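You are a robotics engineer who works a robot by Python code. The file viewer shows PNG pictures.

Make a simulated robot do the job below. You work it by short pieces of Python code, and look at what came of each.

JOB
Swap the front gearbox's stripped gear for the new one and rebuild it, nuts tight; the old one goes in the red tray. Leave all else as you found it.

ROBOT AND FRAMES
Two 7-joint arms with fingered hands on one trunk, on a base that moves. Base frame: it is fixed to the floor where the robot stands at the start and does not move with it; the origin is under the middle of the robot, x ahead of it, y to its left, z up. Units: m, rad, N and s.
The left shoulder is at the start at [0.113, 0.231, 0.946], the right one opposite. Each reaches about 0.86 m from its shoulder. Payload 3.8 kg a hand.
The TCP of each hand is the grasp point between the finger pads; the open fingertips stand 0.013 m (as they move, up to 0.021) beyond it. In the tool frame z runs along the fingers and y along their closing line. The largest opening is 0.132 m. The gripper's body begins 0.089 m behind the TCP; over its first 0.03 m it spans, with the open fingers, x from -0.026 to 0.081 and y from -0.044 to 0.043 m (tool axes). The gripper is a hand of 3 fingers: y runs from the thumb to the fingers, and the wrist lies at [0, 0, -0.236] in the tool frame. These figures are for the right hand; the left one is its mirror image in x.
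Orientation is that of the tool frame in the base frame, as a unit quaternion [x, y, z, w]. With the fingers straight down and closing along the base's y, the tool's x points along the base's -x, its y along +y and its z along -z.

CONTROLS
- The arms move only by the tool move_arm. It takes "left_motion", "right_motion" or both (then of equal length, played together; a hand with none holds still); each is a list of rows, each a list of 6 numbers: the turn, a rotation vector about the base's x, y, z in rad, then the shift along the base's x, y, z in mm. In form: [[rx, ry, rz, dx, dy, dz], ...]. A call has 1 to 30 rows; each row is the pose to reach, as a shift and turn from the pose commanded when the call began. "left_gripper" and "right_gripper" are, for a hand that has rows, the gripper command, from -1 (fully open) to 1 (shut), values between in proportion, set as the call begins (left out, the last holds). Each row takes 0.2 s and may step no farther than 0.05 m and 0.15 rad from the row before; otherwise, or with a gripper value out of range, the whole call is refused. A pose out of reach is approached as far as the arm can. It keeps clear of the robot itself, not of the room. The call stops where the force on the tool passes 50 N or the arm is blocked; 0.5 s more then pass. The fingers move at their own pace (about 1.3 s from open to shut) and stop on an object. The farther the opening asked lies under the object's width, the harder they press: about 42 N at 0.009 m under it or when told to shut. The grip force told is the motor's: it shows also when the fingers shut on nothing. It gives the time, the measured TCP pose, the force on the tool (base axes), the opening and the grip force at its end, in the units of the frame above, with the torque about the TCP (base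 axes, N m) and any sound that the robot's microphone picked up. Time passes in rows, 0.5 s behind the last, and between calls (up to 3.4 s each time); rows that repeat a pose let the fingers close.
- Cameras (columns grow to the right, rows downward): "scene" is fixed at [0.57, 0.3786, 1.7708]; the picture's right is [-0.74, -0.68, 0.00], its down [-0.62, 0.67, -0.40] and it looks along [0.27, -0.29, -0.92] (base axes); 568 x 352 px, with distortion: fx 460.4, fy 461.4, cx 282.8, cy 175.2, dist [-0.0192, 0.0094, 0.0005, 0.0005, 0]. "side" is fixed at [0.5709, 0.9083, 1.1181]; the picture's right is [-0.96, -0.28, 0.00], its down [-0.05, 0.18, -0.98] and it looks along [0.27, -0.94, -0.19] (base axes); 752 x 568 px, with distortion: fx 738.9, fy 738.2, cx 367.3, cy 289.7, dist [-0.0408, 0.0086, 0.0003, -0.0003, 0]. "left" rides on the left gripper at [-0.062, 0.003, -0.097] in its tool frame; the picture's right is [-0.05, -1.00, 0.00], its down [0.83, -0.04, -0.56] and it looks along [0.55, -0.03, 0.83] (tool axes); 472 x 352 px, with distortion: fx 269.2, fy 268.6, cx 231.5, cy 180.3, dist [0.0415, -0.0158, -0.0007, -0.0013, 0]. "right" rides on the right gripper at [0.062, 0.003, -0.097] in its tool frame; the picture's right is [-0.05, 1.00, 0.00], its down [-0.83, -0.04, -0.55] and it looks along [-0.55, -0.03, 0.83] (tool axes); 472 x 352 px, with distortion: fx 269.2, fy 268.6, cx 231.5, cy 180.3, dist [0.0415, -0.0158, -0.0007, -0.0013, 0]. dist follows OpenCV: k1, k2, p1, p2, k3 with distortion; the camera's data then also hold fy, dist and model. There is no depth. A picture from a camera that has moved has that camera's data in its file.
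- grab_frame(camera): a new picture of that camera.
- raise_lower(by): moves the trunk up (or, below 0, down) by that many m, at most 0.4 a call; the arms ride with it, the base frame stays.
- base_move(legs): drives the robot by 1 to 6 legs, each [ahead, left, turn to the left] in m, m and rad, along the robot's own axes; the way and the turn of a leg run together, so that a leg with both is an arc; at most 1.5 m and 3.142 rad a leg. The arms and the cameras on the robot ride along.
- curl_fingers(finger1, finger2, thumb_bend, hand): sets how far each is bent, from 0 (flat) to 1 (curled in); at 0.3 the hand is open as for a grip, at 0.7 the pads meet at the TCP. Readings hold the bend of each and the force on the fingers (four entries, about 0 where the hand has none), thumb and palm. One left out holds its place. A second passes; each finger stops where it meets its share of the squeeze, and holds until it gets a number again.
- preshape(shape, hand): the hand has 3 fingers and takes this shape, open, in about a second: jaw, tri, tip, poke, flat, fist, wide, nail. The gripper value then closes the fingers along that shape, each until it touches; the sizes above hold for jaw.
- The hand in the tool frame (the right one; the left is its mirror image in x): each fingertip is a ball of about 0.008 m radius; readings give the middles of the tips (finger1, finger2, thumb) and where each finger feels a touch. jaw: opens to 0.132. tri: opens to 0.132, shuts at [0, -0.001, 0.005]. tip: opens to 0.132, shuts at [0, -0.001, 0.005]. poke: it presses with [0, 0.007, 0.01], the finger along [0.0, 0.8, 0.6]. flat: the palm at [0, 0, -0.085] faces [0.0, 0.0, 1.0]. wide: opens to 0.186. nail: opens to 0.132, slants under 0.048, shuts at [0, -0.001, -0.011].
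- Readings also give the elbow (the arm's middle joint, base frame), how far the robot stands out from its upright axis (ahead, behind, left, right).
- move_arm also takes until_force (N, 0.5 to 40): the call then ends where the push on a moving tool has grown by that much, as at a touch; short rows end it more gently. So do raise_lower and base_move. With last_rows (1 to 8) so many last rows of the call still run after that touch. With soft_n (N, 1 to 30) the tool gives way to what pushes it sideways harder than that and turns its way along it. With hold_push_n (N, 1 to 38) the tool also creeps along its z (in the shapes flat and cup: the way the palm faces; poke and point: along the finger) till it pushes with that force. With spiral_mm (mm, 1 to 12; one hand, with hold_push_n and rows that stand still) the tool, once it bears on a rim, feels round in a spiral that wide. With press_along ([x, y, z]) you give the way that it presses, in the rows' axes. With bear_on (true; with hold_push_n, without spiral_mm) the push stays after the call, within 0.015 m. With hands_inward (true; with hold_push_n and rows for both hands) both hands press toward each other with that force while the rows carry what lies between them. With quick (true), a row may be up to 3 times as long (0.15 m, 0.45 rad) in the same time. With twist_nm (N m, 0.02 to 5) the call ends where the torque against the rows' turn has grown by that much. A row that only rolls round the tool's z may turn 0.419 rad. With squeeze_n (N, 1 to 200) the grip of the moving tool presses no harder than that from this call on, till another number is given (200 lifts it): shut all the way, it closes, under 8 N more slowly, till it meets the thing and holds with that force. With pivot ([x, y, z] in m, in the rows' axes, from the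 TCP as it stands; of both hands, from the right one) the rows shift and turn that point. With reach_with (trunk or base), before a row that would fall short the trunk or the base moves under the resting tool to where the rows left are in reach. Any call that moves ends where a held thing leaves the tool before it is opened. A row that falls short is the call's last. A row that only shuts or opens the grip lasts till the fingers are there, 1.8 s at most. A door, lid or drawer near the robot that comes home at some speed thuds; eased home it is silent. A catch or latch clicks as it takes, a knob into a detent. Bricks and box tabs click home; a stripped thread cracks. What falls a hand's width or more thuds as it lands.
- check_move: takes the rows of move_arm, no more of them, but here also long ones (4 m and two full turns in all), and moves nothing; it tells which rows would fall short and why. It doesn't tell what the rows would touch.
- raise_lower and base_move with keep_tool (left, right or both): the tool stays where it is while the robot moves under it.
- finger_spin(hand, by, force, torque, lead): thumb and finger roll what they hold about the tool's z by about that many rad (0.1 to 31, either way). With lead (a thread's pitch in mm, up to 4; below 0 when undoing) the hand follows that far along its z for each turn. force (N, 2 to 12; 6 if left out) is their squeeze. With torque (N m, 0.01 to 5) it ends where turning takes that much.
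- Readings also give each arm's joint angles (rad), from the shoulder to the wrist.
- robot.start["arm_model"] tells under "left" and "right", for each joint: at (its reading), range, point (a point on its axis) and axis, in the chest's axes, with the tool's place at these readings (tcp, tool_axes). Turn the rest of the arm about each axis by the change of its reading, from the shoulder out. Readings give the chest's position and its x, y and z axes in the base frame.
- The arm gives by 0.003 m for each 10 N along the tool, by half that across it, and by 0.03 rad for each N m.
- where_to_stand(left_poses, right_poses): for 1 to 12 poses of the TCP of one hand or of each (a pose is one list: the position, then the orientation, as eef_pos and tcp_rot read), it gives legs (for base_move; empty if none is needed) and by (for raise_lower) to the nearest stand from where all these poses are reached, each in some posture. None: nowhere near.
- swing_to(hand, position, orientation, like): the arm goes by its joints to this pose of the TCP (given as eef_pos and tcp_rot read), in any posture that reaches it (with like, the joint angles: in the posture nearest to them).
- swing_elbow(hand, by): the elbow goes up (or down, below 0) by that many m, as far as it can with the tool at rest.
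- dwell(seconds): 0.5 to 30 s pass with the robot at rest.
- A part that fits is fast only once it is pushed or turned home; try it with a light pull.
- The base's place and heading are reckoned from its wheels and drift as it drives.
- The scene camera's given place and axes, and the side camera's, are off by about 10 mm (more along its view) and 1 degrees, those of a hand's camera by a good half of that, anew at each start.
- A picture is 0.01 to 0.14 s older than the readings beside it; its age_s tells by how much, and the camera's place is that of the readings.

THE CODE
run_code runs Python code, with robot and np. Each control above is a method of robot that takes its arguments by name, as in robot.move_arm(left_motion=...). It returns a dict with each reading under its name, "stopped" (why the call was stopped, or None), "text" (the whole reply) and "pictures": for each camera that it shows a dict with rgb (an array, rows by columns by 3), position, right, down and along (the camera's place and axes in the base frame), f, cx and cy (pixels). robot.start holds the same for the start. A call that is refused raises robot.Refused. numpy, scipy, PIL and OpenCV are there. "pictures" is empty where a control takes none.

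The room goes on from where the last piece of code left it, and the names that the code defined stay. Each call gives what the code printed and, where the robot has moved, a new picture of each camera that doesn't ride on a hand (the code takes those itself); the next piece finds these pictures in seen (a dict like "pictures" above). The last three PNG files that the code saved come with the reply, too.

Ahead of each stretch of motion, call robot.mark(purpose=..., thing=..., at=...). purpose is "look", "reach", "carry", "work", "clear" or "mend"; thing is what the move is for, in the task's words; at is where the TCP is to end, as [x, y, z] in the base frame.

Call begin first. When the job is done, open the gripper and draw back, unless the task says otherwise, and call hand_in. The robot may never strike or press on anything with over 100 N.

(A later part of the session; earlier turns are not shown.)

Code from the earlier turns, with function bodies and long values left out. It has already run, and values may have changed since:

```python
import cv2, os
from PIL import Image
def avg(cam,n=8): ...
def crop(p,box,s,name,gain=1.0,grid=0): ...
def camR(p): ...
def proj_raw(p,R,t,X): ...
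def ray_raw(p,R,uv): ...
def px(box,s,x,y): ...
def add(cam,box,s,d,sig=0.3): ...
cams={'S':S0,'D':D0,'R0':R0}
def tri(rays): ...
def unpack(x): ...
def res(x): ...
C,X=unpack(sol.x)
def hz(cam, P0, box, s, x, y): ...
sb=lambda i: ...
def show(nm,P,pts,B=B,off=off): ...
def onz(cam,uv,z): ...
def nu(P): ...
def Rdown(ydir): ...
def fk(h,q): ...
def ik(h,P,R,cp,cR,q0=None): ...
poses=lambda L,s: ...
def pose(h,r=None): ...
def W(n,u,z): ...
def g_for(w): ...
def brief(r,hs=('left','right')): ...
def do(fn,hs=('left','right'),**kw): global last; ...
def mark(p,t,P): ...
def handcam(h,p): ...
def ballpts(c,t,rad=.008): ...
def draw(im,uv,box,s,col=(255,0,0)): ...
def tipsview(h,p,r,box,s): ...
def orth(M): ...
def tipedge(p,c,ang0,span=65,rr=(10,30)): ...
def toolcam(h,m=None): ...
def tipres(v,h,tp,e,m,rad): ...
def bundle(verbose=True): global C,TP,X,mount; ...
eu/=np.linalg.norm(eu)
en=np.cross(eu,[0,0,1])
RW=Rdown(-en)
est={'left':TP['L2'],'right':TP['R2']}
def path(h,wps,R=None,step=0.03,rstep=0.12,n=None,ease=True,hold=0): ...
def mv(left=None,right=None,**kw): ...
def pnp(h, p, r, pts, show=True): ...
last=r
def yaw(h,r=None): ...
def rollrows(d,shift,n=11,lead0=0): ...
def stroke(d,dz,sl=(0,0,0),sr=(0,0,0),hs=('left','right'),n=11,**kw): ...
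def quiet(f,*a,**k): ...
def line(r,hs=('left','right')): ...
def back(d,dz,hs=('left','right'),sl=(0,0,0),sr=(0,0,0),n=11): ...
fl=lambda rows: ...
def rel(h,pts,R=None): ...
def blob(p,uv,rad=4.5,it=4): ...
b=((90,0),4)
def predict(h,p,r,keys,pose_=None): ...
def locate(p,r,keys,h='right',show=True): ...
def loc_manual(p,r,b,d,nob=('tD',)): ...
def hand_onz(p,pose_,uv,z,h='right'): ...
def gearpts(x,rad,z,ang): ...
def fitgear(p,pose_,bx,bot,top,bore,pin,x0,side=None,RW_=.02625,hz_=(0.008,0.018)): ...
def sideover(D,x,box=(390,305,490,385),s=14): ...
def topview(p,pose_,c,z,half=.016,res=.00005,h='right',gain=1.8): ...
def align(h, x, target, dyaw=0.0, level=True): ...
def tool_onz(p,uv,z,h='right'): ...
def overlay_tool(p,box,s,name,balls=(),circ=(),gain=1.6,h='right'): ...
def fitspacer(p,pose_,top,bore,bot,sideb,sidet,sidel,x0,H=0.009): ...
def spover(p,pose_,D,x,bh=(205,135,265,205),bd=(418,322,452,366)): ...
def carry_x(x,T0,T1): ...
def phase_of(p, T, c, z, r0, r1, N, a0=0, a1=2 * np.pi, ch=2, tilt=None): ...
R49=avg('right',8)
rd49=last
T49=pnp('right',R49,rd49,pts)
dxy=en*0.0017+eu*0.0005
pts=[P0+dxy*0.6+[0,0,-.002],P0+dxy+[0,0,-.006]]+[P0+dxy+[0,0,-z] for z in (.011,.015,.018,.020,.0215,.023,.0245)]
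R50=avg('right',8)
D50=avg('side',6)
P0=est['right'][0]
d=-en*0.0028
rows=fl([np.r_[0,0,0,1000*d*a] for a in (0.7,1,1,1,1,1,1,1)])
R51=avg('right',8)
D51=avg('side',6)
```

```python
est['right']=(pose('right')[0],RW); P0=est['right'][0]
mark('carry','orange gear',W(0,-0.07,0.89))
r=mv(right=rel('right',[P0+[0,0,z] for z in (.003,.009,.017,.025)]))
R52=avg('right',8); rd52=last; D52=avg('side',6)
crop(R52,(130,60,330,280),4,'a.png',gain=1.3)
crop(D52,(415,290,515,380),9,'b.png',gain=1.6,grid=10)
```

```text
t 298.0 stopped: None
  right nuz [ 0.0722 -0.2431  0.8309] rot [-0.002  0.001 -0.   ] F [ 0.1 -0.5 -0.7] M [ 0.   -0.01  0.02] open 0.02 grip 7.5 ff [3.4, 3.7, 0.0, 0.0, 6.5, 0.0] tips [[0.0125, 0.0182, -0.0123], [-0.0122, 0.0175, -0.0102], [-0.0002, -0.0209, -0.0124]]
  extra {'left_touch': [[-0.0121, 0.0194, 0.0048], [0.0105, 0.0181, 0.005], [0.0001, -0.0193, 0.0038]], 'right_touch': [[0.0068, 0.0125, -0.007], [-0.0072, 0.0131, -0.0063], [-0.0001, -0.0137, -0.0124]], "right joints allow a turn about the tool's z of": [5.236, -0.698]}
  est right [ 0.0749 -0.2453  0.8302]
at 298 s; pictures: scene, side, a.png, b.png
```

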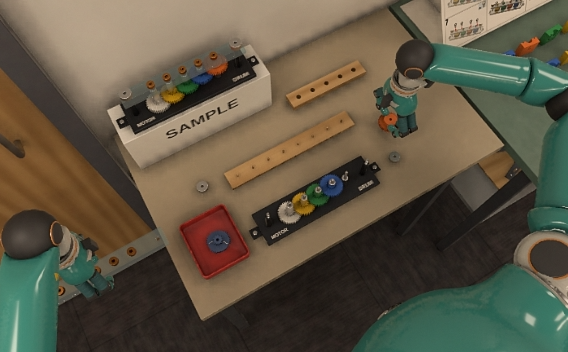

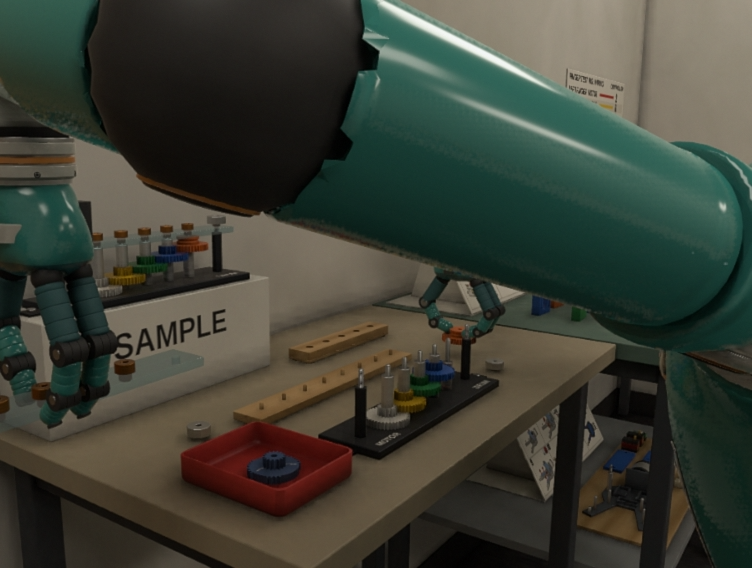

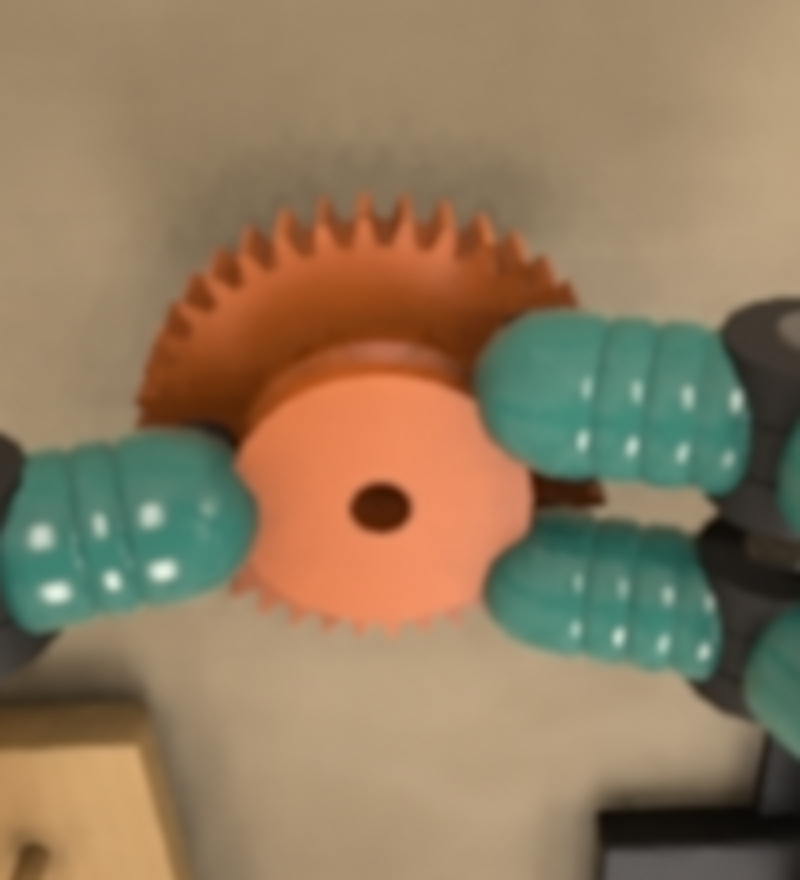

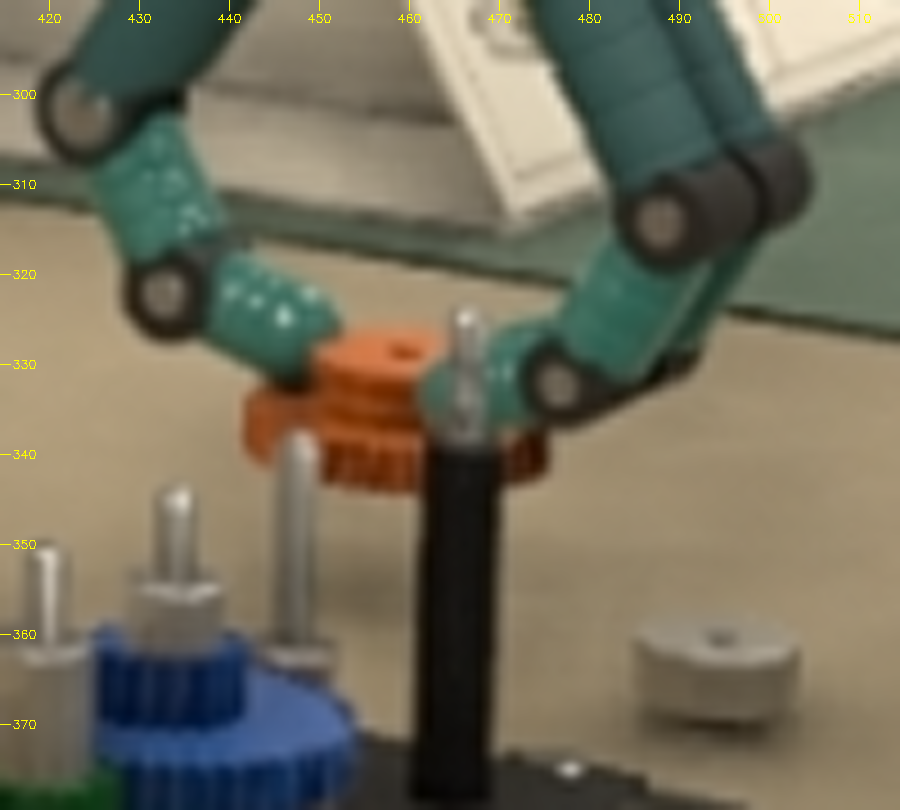

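```python
est['right']=(pose('right')[0],RW)
tgt=W(0.0,-0.0705,0.8885)
mark('carry','orange gear',tgt)
rows=path('right',[W(0.067,-0.228,0.866),W(0.05,-0.18,0.897),W(0.02,-0.11,0.904),W(0.001,-0.074,0.898),tgt],RW,step=0.028,hold=1)
r=mv(right=rows)
R53=avg('right',12); rd53=last; D53=avg('side',12)
crop(R53,(90,0,370,352),4,'a.png',gain=1.3)
bx=((160,100),10)
crop(R53,(160,100,295,225),10,'b.png',gain=1.3)
crop(D53,(415,305,485,365),16,'c.png',gain=1.6,grid=10)
```

```text
t 300.8 stopped: None
  right nuz [-0.0005 -0.0696  0.8886] rot [-0.003  0.002 -0.   ] F [ 0.5 -0.   0.5] M [ 0.03  0.02 -0.02] open 0.02 grip 8.7 ff [3.2, 3.6, 0.0, 0.0, 6.4, 0.1] tips [[0.0125, 0.0182, -0.0123], [-0.0122, 0.0175, -0.0102], [-0.0002, -0.0209, -0.0124]]
  extra {'left_touch': [[-0.0114, 0.0194, 0.0053], [0.0113, 0.0194, 0.0051], [-0.0003, -0.0191, 0.0037]], 'right_touch': [[0.0066, 0.0118, -0.0071], [-0.0069, 0.0125, -0.0064], [-0.0006, -0.014, -0.0119]], "right joints allow a turn about the tool's z of": [4.712, -1.222]}
  est right [-0.     -0.0705  0.8885]
at 301 s; pictures: scene, side, a.png, b.png, c.png
```

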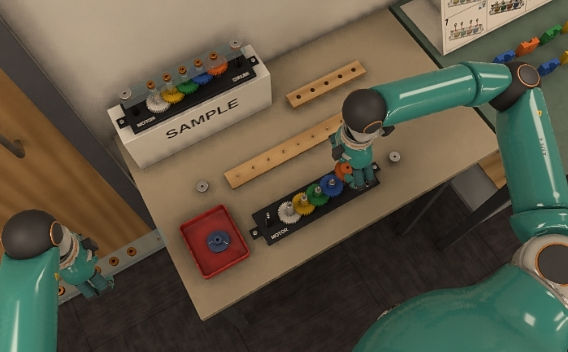

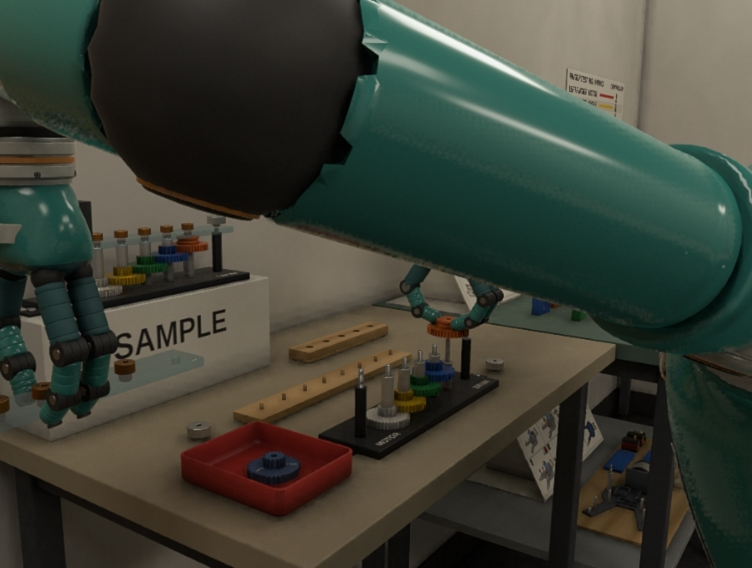

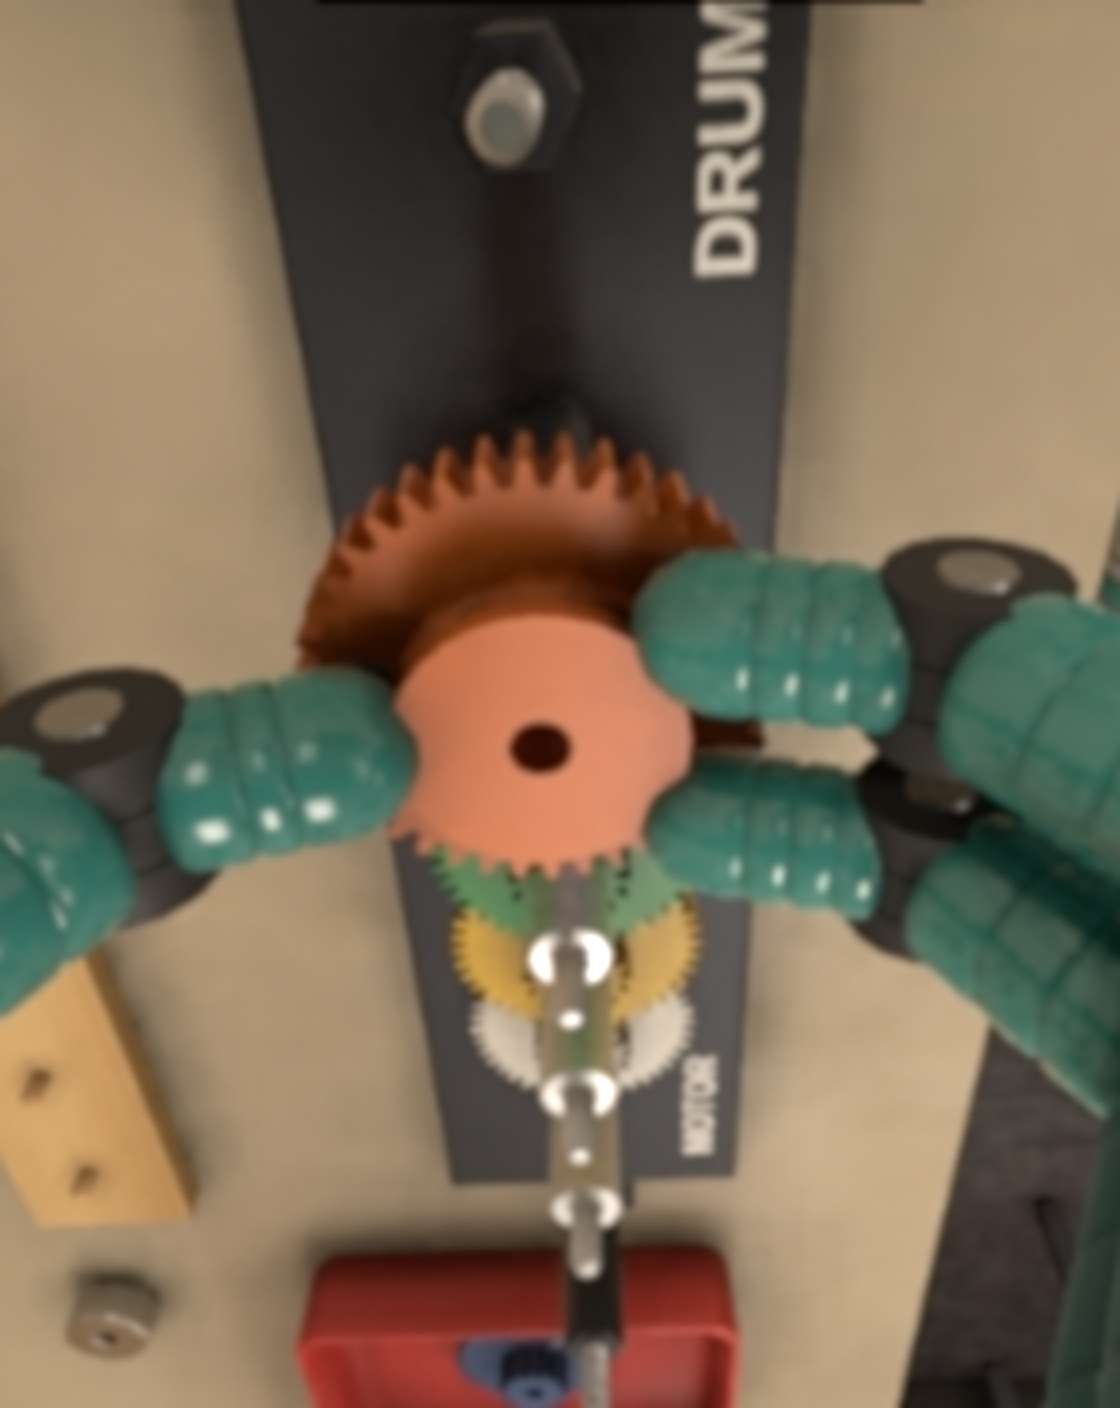

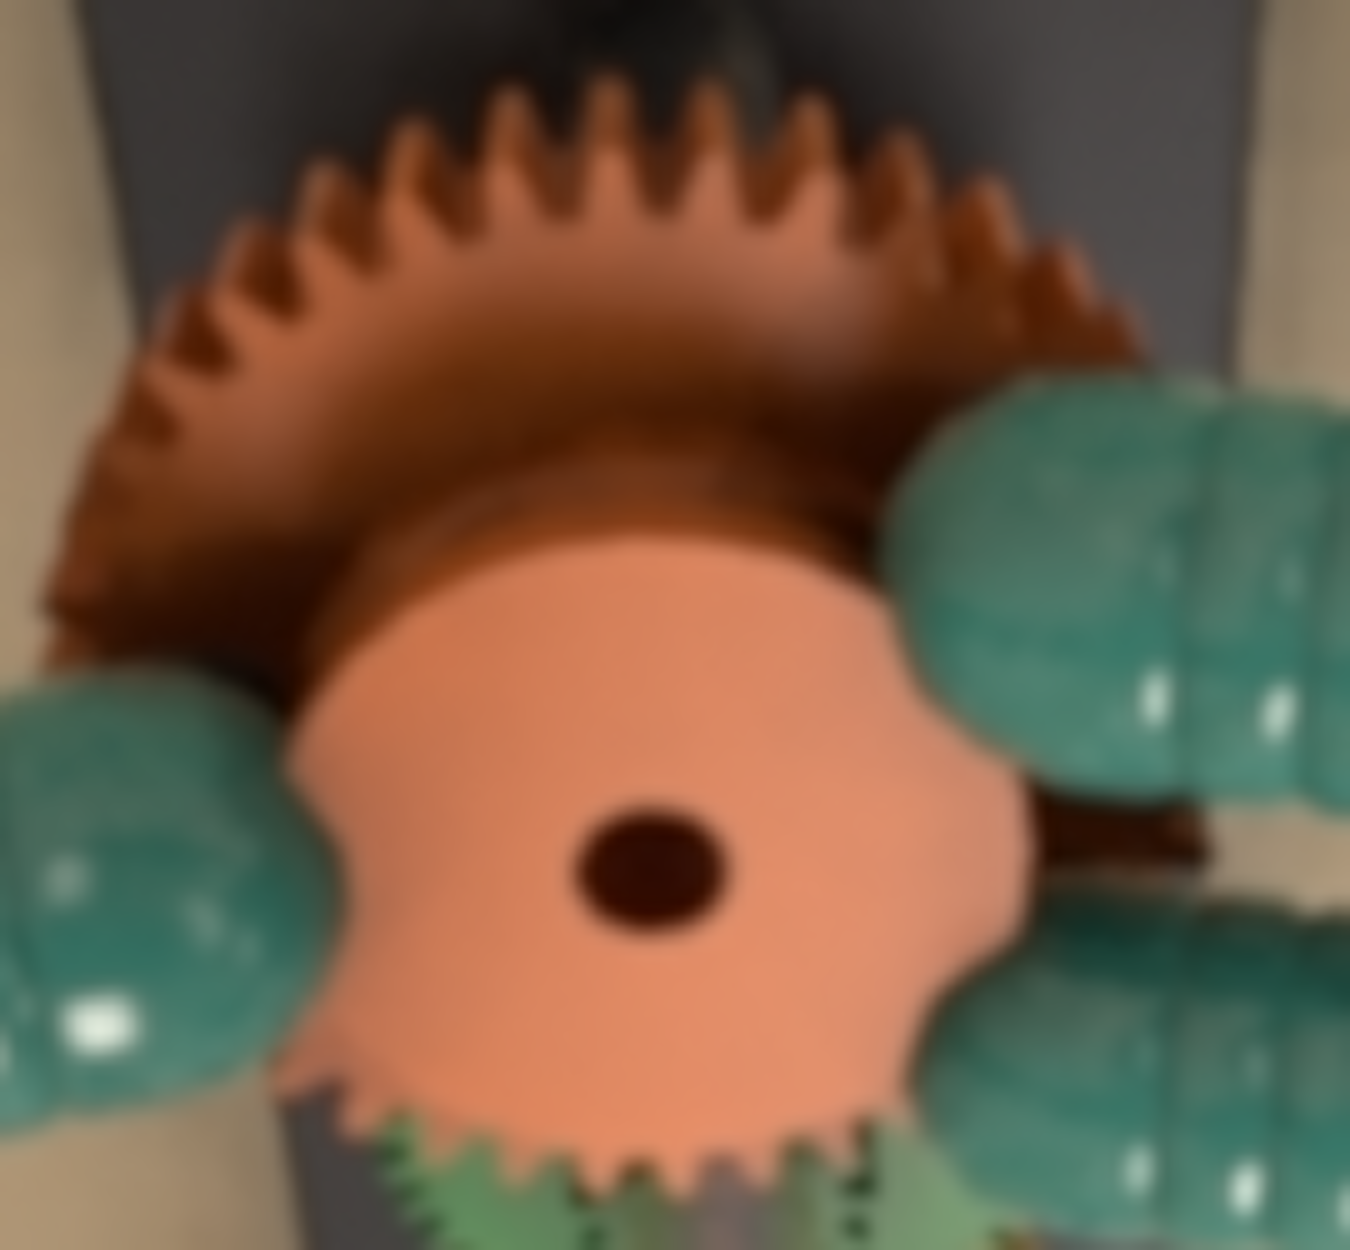

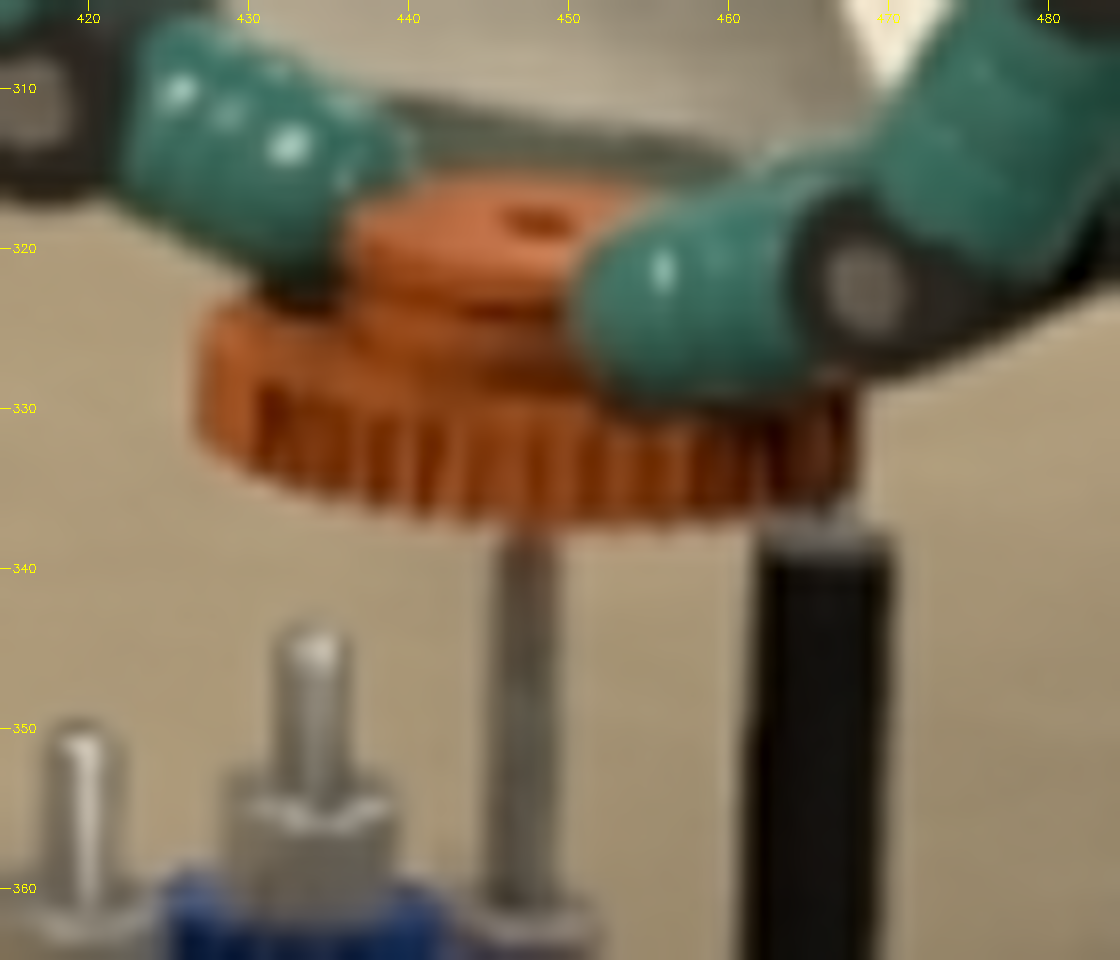

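```python
T53=loc_manual(R53,rd53,b,dict(tD=(503,122),t3=(571,1018),t2=(580,1157),t1=(587,1268)),nob=('tD','t1'))
obot=[(608,72),(512,84),(413,116),(322,157),(248,217),(709,80),(810,91),(903,126),(989,177),(1063,241),(1128,303)]
otop=[(607,152),(514,160),(418,196),(709,157),(814,168),(272,1090),(352,1137),(517,1186),(600,1198),(681,1200),(761,1186),(836,1167)]
oside=[(0,[(427.5,332.3),(432,334.8),(438,336.4),(444,337.3),(452,337.6),(458,337.3)])]
xo0=fitgear(R53,T53,bx,obot,otop,(651,871),[],(0,-.07,.884))
xo=fitgear(R53,T53,bx,obot,otop,(651,871),[],(0,-.07,.884),side=oside)
print(proj_raw(cams['D'],*C['D'],gearpts(xo,0,.018,[0.])))
im=sideover(D53,xo,box=(415,305,485,365),s=16); Image.fromarray(im).save('a.png')
# differential check against the picture with the gear flat on the table
def shift(pa,pb,c,h=5):
    A=pa['f32'][c[1]-h:c[1]+h+1,c[0]-h:c[0]+h+1]; 
    def red(z): return (z[...,0]-z[...,1])/(z.sum(-1)+30)
    def f(x):
        gx,gy=np.meshgrid(np.arange(-h,h+1)+c[0]+x[0],np.arange(-h,h+1)+c[1]+x[1])
        B=cv2.remap(pb['f32'].astype(np.float32),gx.astype(np.float32),gy.astype(np.float32),cv2.INTER_CUBIC)
        return (A[...,0]-(x[2]*B[...,0]+x[3])).ravel()
    from scipy.optimize import minimize
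    s=minimize(lambda x:np.sum(f(x)**2),[0,0,1,0],method='Powell'); return s.x[:2].round(2)
for nm,c in (('bore',(225,187)),('gap',(226,120)),('gapL',(206,122)),('gapR',(237,121))): print(nm,shift(R51,R53,c,h=9 if nm=='bore' else 4),shift(R52,R53,c,h=9 if nm=='bore' else 4))
```

```text
right pnp [-0.0002 -0.069   0.8896] [-0.0019  0.0026 -0.0014] res px [ 0.1  0.  -0.2 -0.3  0.   0.1  0.1  0.2]
gear bottom centre [ 0.0004 -0.0696  0.8855] tilt n,u [ 0.0091 -0.0281] phase [ 0.1504  0.0135 -0.0003] cost 34.0 51 sd [0.0001 0.0004 0.0006 0.0043 0.0042]
gear bottom centre [ 0.0004 -0.0692  0.8849] tilt n,u [ 0.0069 -0.0275] phase [-0.0065  0.0566 -0.0001] cost 35.0 57 sd [0.0001 0.0001 0.0001 0.0038 0.004 ]
[[448.3484 318.2018]]
bore [ 0.15 -0.01] [-0.17  0.11]
gap [-0.45 -0.08] [-0.05 -0.08]
gapL [-0.49  0.15] [-0.11 -0.14]
gapR [-0.44 -0.2 ] [-0.22  0.02]
at 301 s; pictures: a.png
```

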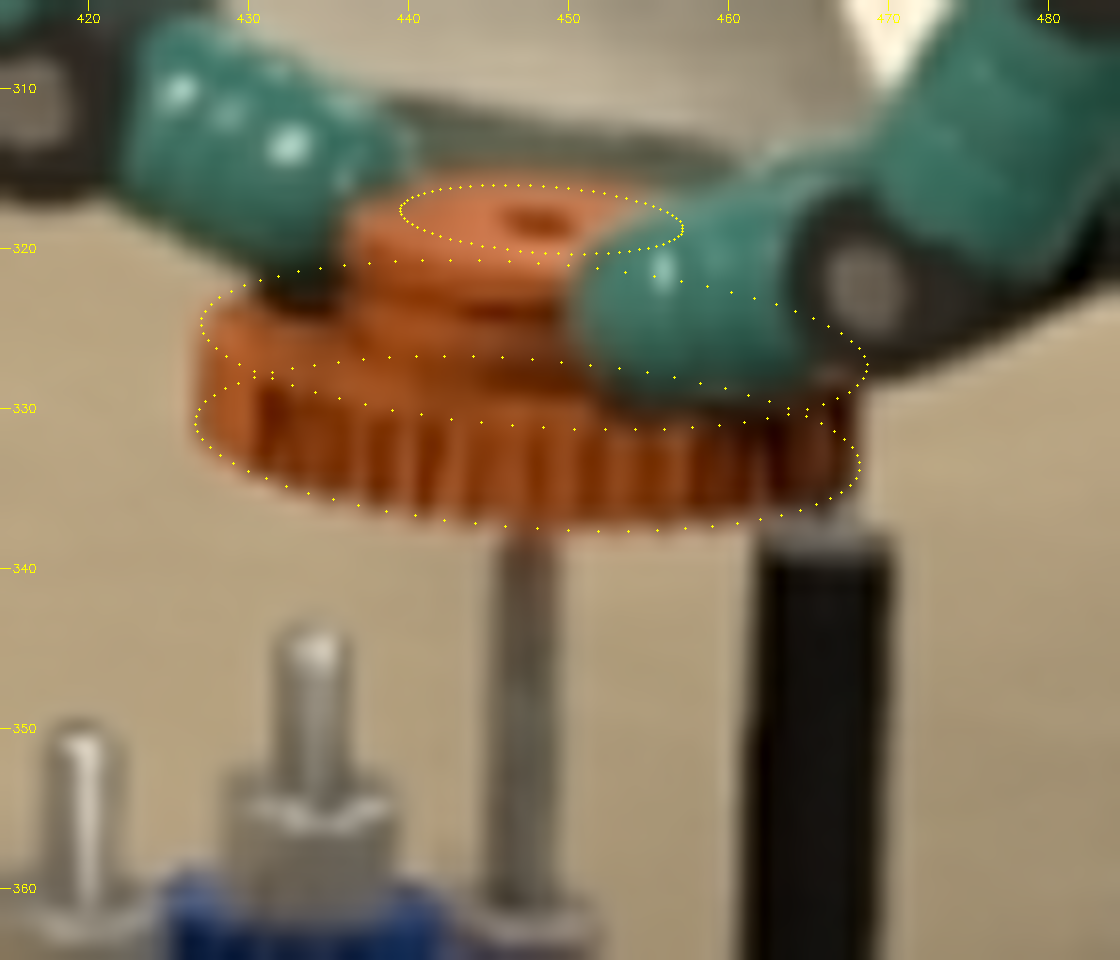

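```python
est['right']=T53
Pn,Rn_=align('right',xo,W(0,-0.070,0.8797),dyaw=-0.024)
mark('carry','orange gear',Pn)
r=mv(right=path('right',[Pn],Rn_,n=3,hold=1))
R54=avg('right',12); rd54=last; D54=avg('side',12)
crop(R54,(90,0,370,352),4,'a.png',gain=1.3)
crop(D54,(415,305,485,365),16,'c.png',gain=1.6,grid=10)
for nm,c in (('bore',(225,187)),('gap',(226,120)),('gapL',(206,122)),('gapR',(237,121))): print(nm,shift(R53,R54,c,h=9 if nm=='bore' else 4))
```

```text
t 301.8 stopped: None
  right nuz [ 0.0007 -0.0726  0.8839] rot [-0.008  0.026 -0.027] F [-0.1  0.7  0.4] M [ 0.    0.02 -0.01] open 0.02 grip 8.1 ff [3.2, 3.7, 0.0, 0.0, 6.4, 0.0] tips [[0.0125, 0.0182, -0.0123], [-0.0122, 0.0175, -0.0102], [-0.0002, -0.0209, -0.0124]]
  extra {'left_touch': [[-0.0125, 0.0187, 0.0046], [0.0113, 0.019, 0.0051], [-0.0008, -0.0191, 0.0039]], 'right_touch': [[0.0064, 0.0119, -0.0069], [-0.0069, 0.0121, -0.006], [0.0007, -0.0143, -0.0126]], "right joints allow a turn about the tool's z of": [4.712, -1.222]}
  est right [-0.0005 -0.0697  0.8844]
bore [-0.01 -0.01]
gap [0.05 0.36]
gapL [0.02 0.17]
gapR [ 0.08 -0.06]
at 302 s; pictures: scene, side, a.png, c.png
```

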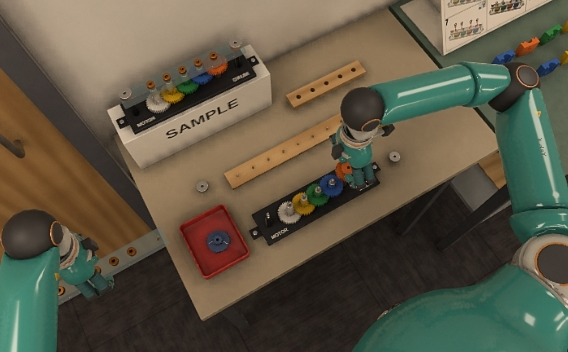

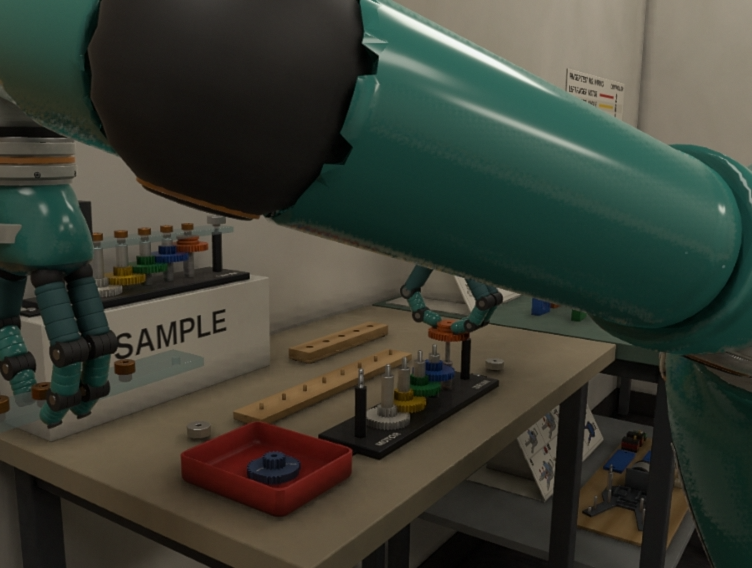

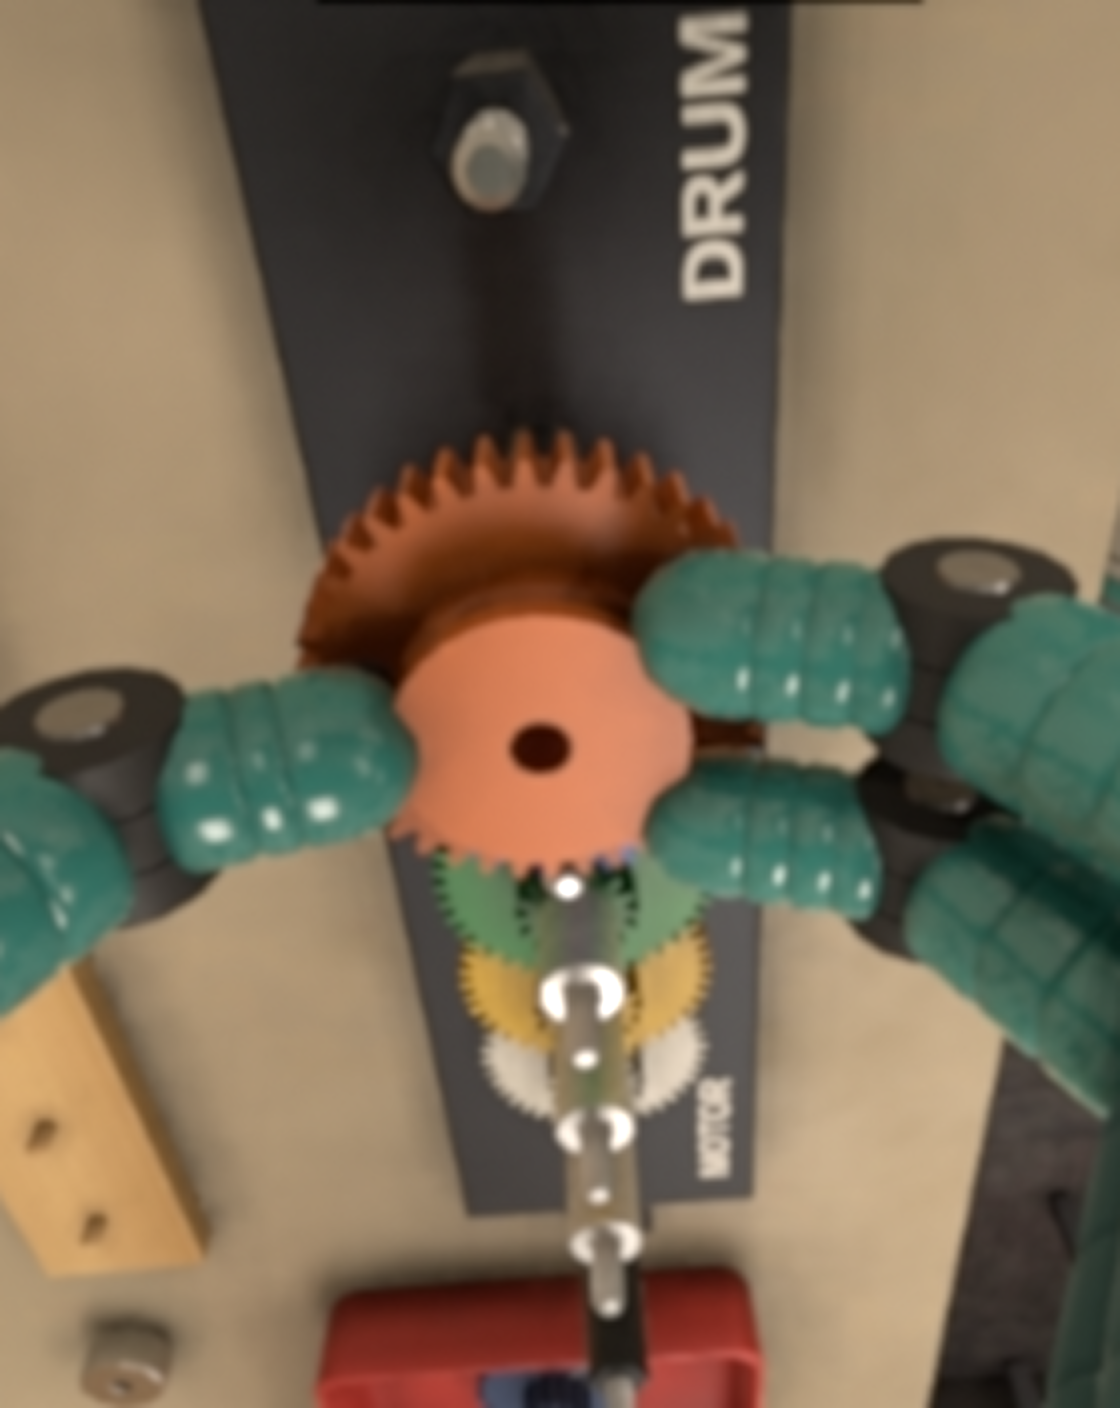

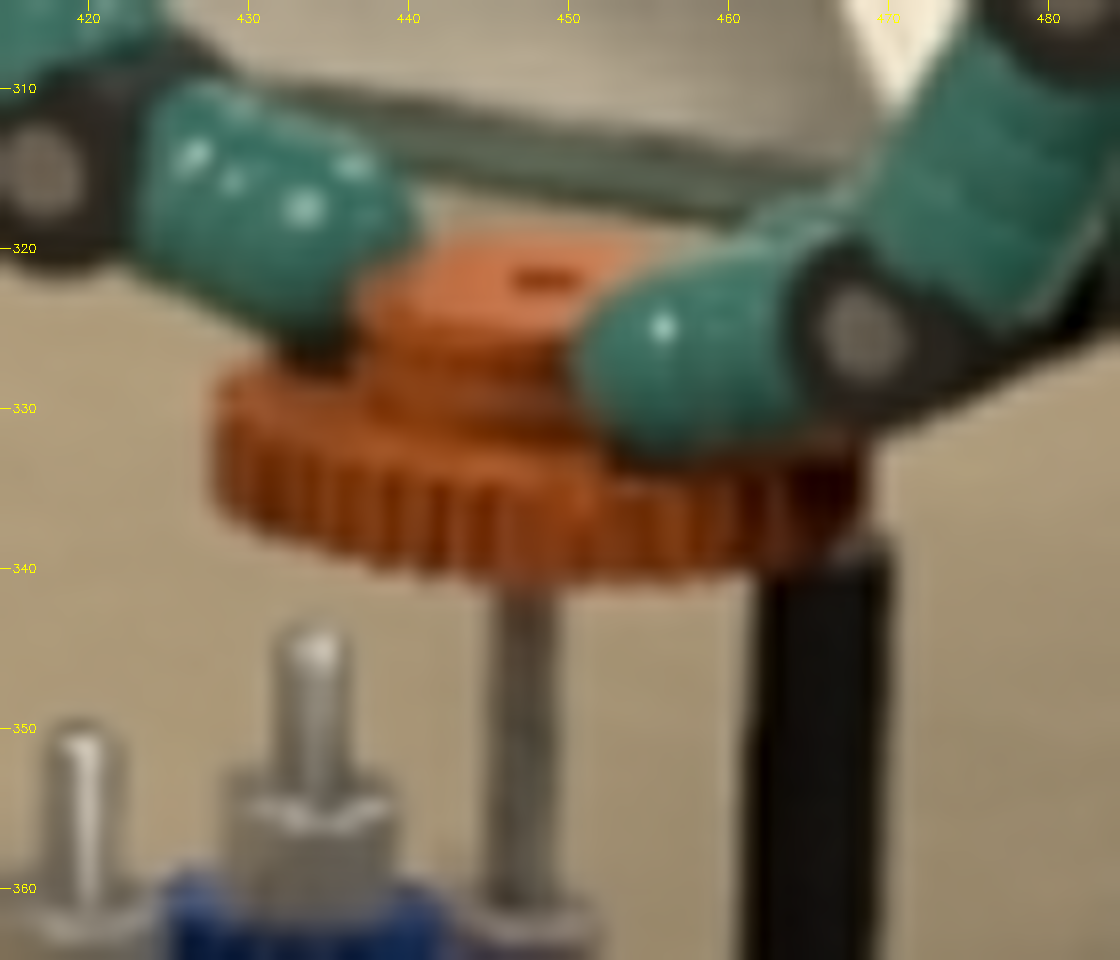

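```python
T54=loc_manual(R54,rd54,b,dict(tD=(489,167),t4=(568,887),t3=(585,1058),t2=(599,1195),t1=(609,1305)),nob=('tD','t1'))
print('pred',carry_x(xo,T53,T54))
oside=[(0,[(428.5,336.5),(433,338.8),(438,340.2),(444,341),(452,341.2),(458,340.9),(464,339.6)])]
xo2=fitgear(R54,T54,bx,obot,otop,(651,871),[],(0,-.07,.88),side=oside)
print(proj_raw(cams['D'],*C['D'],gearpts(xo2,0,.018,[0.])))
```

```text
right pnp [-0.     -0.0717  0.8845] [-0.007   0.0271 -0.0288] res px [ 0.1  0.1 -0.1 -0.3 -0.1 -0.2 -0.1  0.   0.2  0.5]
pred [ 0.0005 -0.072   0.8798  0.0014 -0.0031 -0.0065  0.0566 -0.0001]
gear bottom centre [ 0.0005 -0.0719  0.8796] tilt n,u [ 0.0002 -0.0031] phase [-0.0339 -0.0019 -0.0001] cost 36.1 58 sd [0.0001 0.0001 0.0001 0.0038 0.004 ]
[[448.7815 321.8776]]
at 302 s; pictures: none, as the robot has not moved
```

```python
est['right']=T54
Pn,Rn_=align('right',xo2,W(0,-0.070,0.8786),dyaw=0.002)
mark('carry','orange gear',Pn)
r=mv(right=path('right',[Pn],Rn_,n=2,hold=1))
R55=avg('right',12); rd55=last; D55=avg('side',12)
def reloc(p,r,Tprev,rprev,keys=('t4','t3','t2'),prev=None):
    # track marks from the previous picture by patch matching, then PnP
    Rc,tc=toolcam('right'); P0,R0=Tprev; Pr0,Rr0=pose('right',rprev); Pr1,Rr1=pose('right',r)
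    P1=P0+Pr1-Pr0; R1=Rr1@Rr0.T@R0; pts=[]
    for k in keys:
        a=proj_raw(prev,R0@Rc,P0+R0@tc,X[k][None])[0]; g=proj_raw(p,R1@Rc,P1+R1@tc,X[k][None])[0]
        if k=='tD':
            h=7; c=np.round(a).astype(int); A=prev['f32'][c[1]-h:c[1]+h+1,c[0]-h:c[0]+h+1].mean(2).astype(np.float32)
            A4=cv2.resize(A,None,fx=8,fy=8,interpolation=cv2.INTER_CUBIC); cg=np.round(g).astype(int); H=h+8
            B=p['f32'][cg[1]-H:cg[1]+H+1,cg[0]-H:cg[0]+H+1].mean(2).astype(np.float32); B4=cv2.resize(B,None,fx=8,fy=8,interpolation=cv2.INTER_CUBIC)
            m=cv2.matchTemplate(B4,A4,cv2.TM_CCOEFF_NORMED); j=np.array(np.unravel_index(m.argmax(),m.shape))[::-1]/8
            pts.append((X[k],a-c+cg-(H-h)+j))
        else: pts.append((X[k],blob(p,g)))
    print([np.round((q-np.array(b[0])+.5)*4) for _,q in pts])
    return pnp('right',p,r,pts)
T55=reloc(R55,rd55,T54,rd54,keys=('tD','t4','t3','t2'),prev=R54)
xo3=carry_x(xo2,T54,T55); print(xo3)
crop(R55,(90,0,370,352),4,'a.png',gain=1.3)
Image.fromarray(sideover(D55,xo3,box=(415,305,485,365),s=16)).save('b.png')
```

```text
t 302.6 stopped: None
  right nuz [ 0.0008 -0.0708  0.8824] rot [-0.01   0.027 -0.027] F [-0.5  0.6  0.2] M [ 0.01 -0.03  0.01] open 0.02 grip 8.2 ff [3.3, 3.7, 0.0, 0.0, 6.5, 0.0] tips [[0.0125, 0.0182, -0.0123], [-0.0122, 0.0175, -0.0102], [-0.0002, -0.0209, -0.0124]]
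  extra {'left_touch': [[-0.0122, 0.019, 0.0051], [0.011, 0.0192, 0.0056], [-0.0002, -0.0189, 0.0041]], 'right_touch': [[0.0073, 0.012, -0.0071], [-0.0068, 0.0126, -0.0056], [0.0002, -0.0133, -0.0117]], "right joints allow a turn about the tool's z of": [4.712, -1.222]}
  est right [-0.0005 -0.0698  0.8835]
[array([483., 145.]), array([566., 887.]), array([ 584., 1061.]), array([ 598., 1199.])]
right pnp [-0.0002 -0.0699  0.8828] [-0.0086  0.0273 -0.0294] res px [ 0.1  0.  -0.  -0.3 -0.1 -0.  -0.   0.3]
[ 0.0003 -0.0701  0.8778 -0.0014 -0.0028 -0.0339 -0.0019 -0.0001]
at 303 s; pictures: scene, side, a.png, b.png
```

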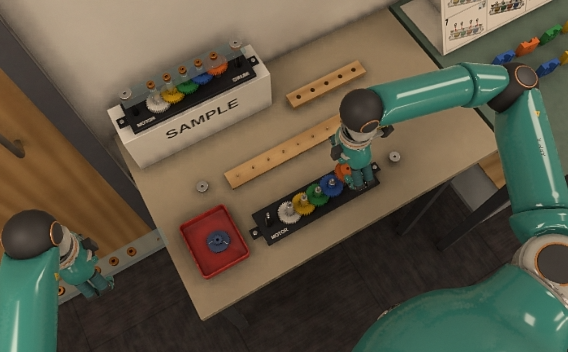

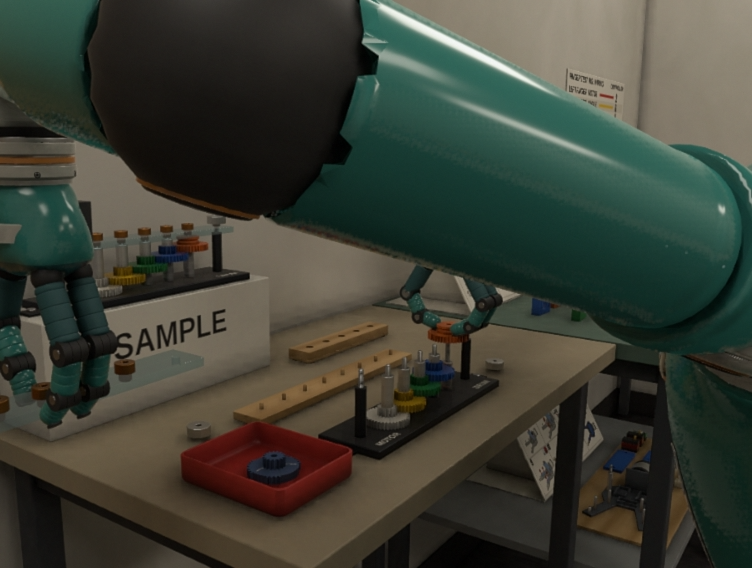

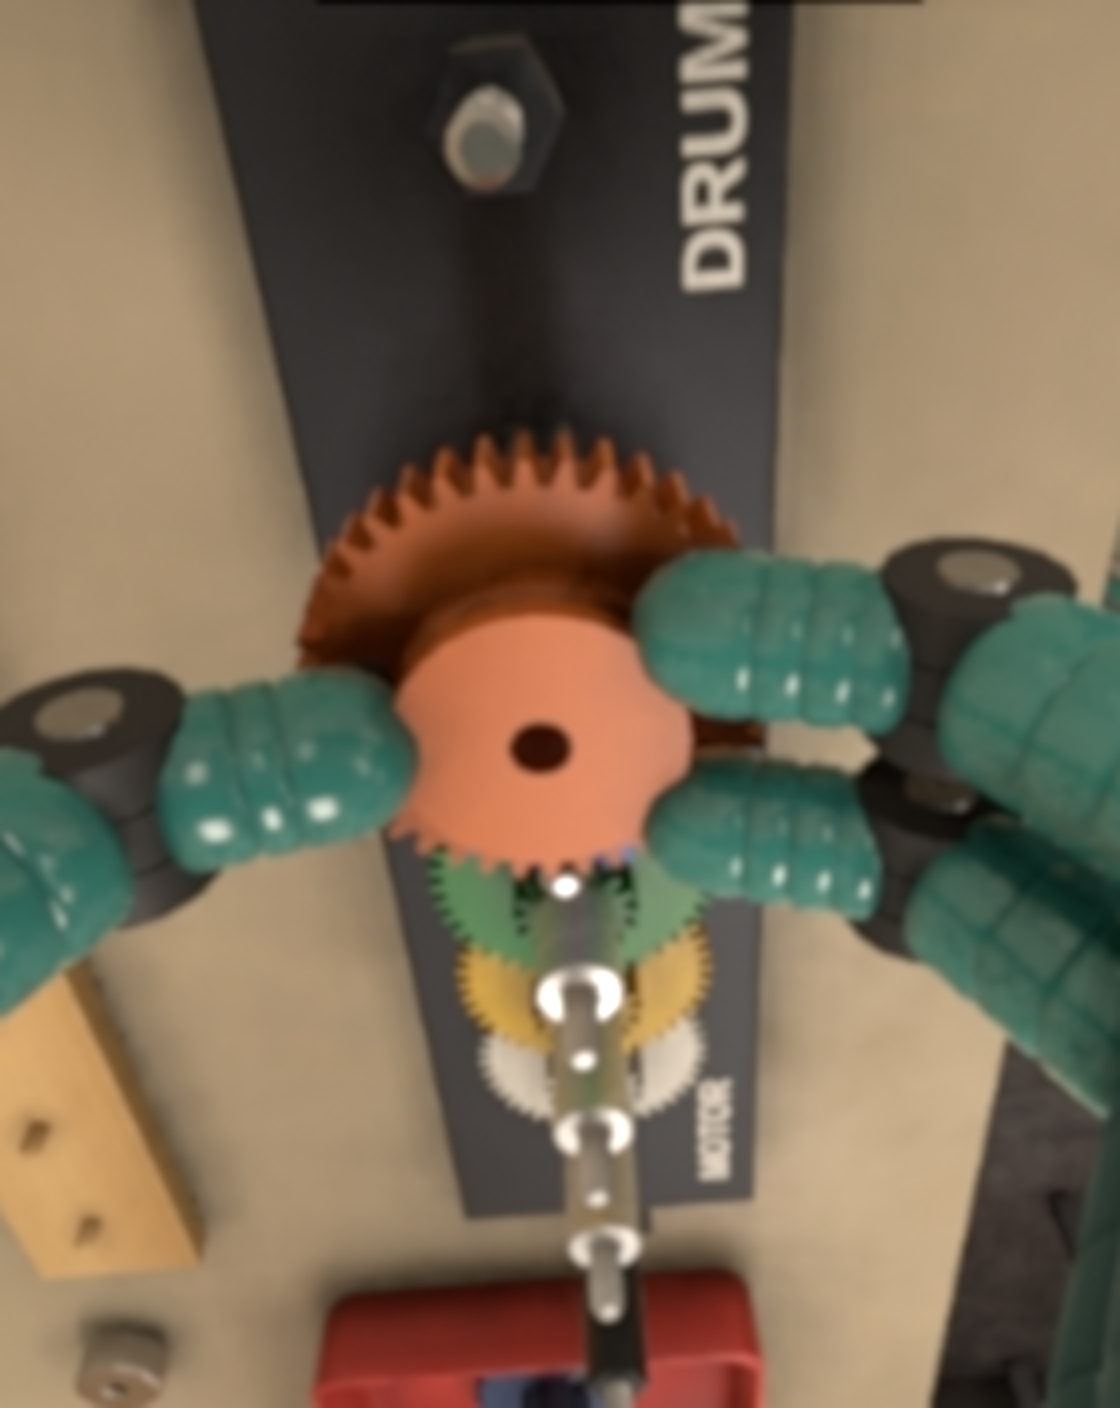

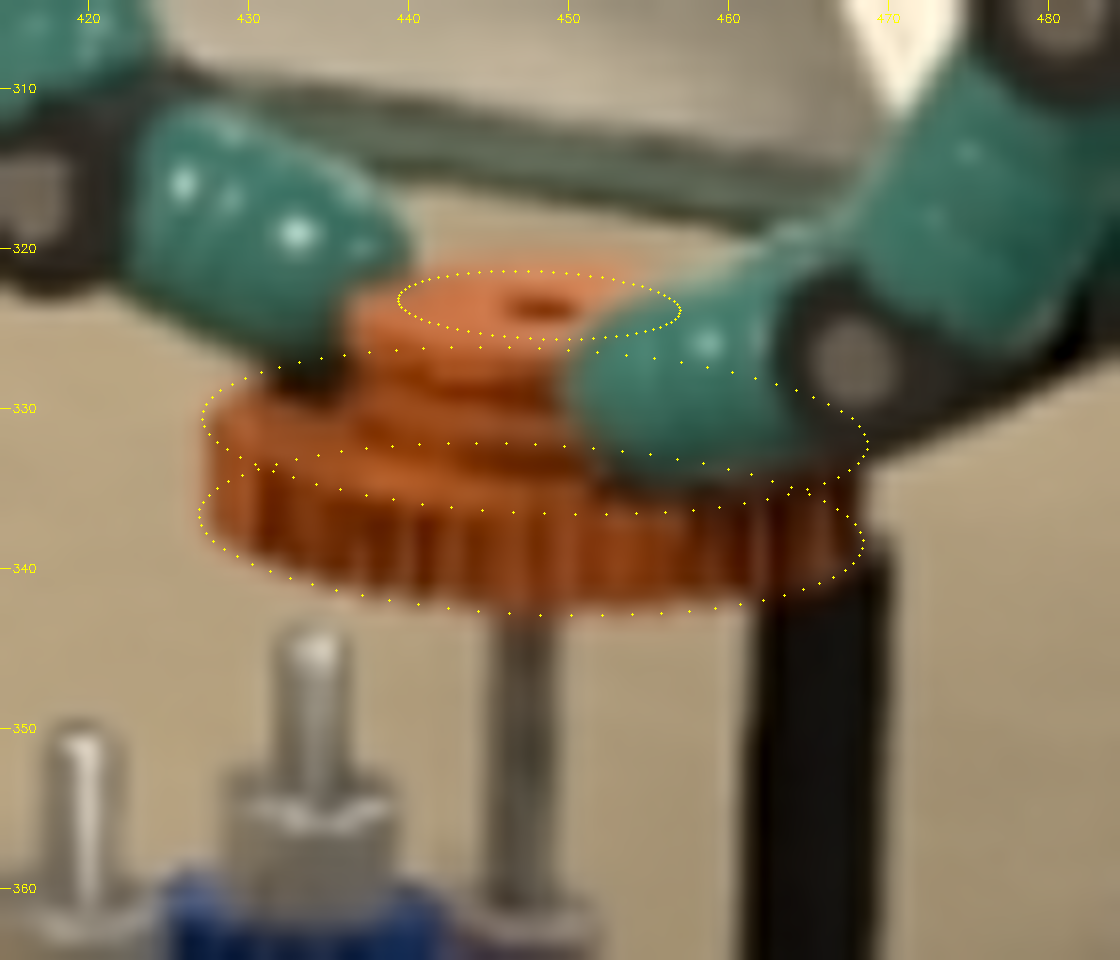

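```python
est['right']=T55
P0=T55[0]; dxy=-en*0.0002
pts=[P0+dxy+[0,0,-z] for z in (.001,.002,.0035,.0055,.008,.012,.016,.020)]
mark('carry','orange gear',P0+[0,0,-.032])
r=mv(right=rel('right',pts),until_force=4)
R56=avg('right',12); rd56=last; D56=avg('side',12)
crop(R56,(90,0,370,352),4,'a.png',gain=1.3)
crop(D56,(415,320,485,385),16,'c.png',gain=1.6,grid=10)
```

```text
t 304.5 stopped: None
  right nuz [ 0.0012 -0.0706  0.8637] rot [-0.01   0.027 -0.027] F [ 0.2  0.5 -0.6] M [-0.02 -0.03  0.03] open 0.02 grip 8.3 ff [4.1, 4.5, 0.0, 0.0, 7.4, 0.0] tips [[0.0125, 0.0182, -0.0123], [-0.0124, 0.0162, -0.0108], [-0.0002, -0.0209, -0.0124]]
  extra {'left_touch': [[-0.0125, 0.0187, 0.0049], [0.01, 0.0191, 0.0052], [-0.0003, -0.0189, 0.0039]], 'right_touch': [[0.0061, 0.012, -0.0066], [-0.0073, 0.0115, -0.0065], [0.0001, -0.0155, -0.0119]], "right joints allow a turn about the tool's z of": [4.712, -1.222]}
  est right [-0.0004 -0.0699  0.8628]
at 305 s; pictures: scene, side, a.png, c.png
```

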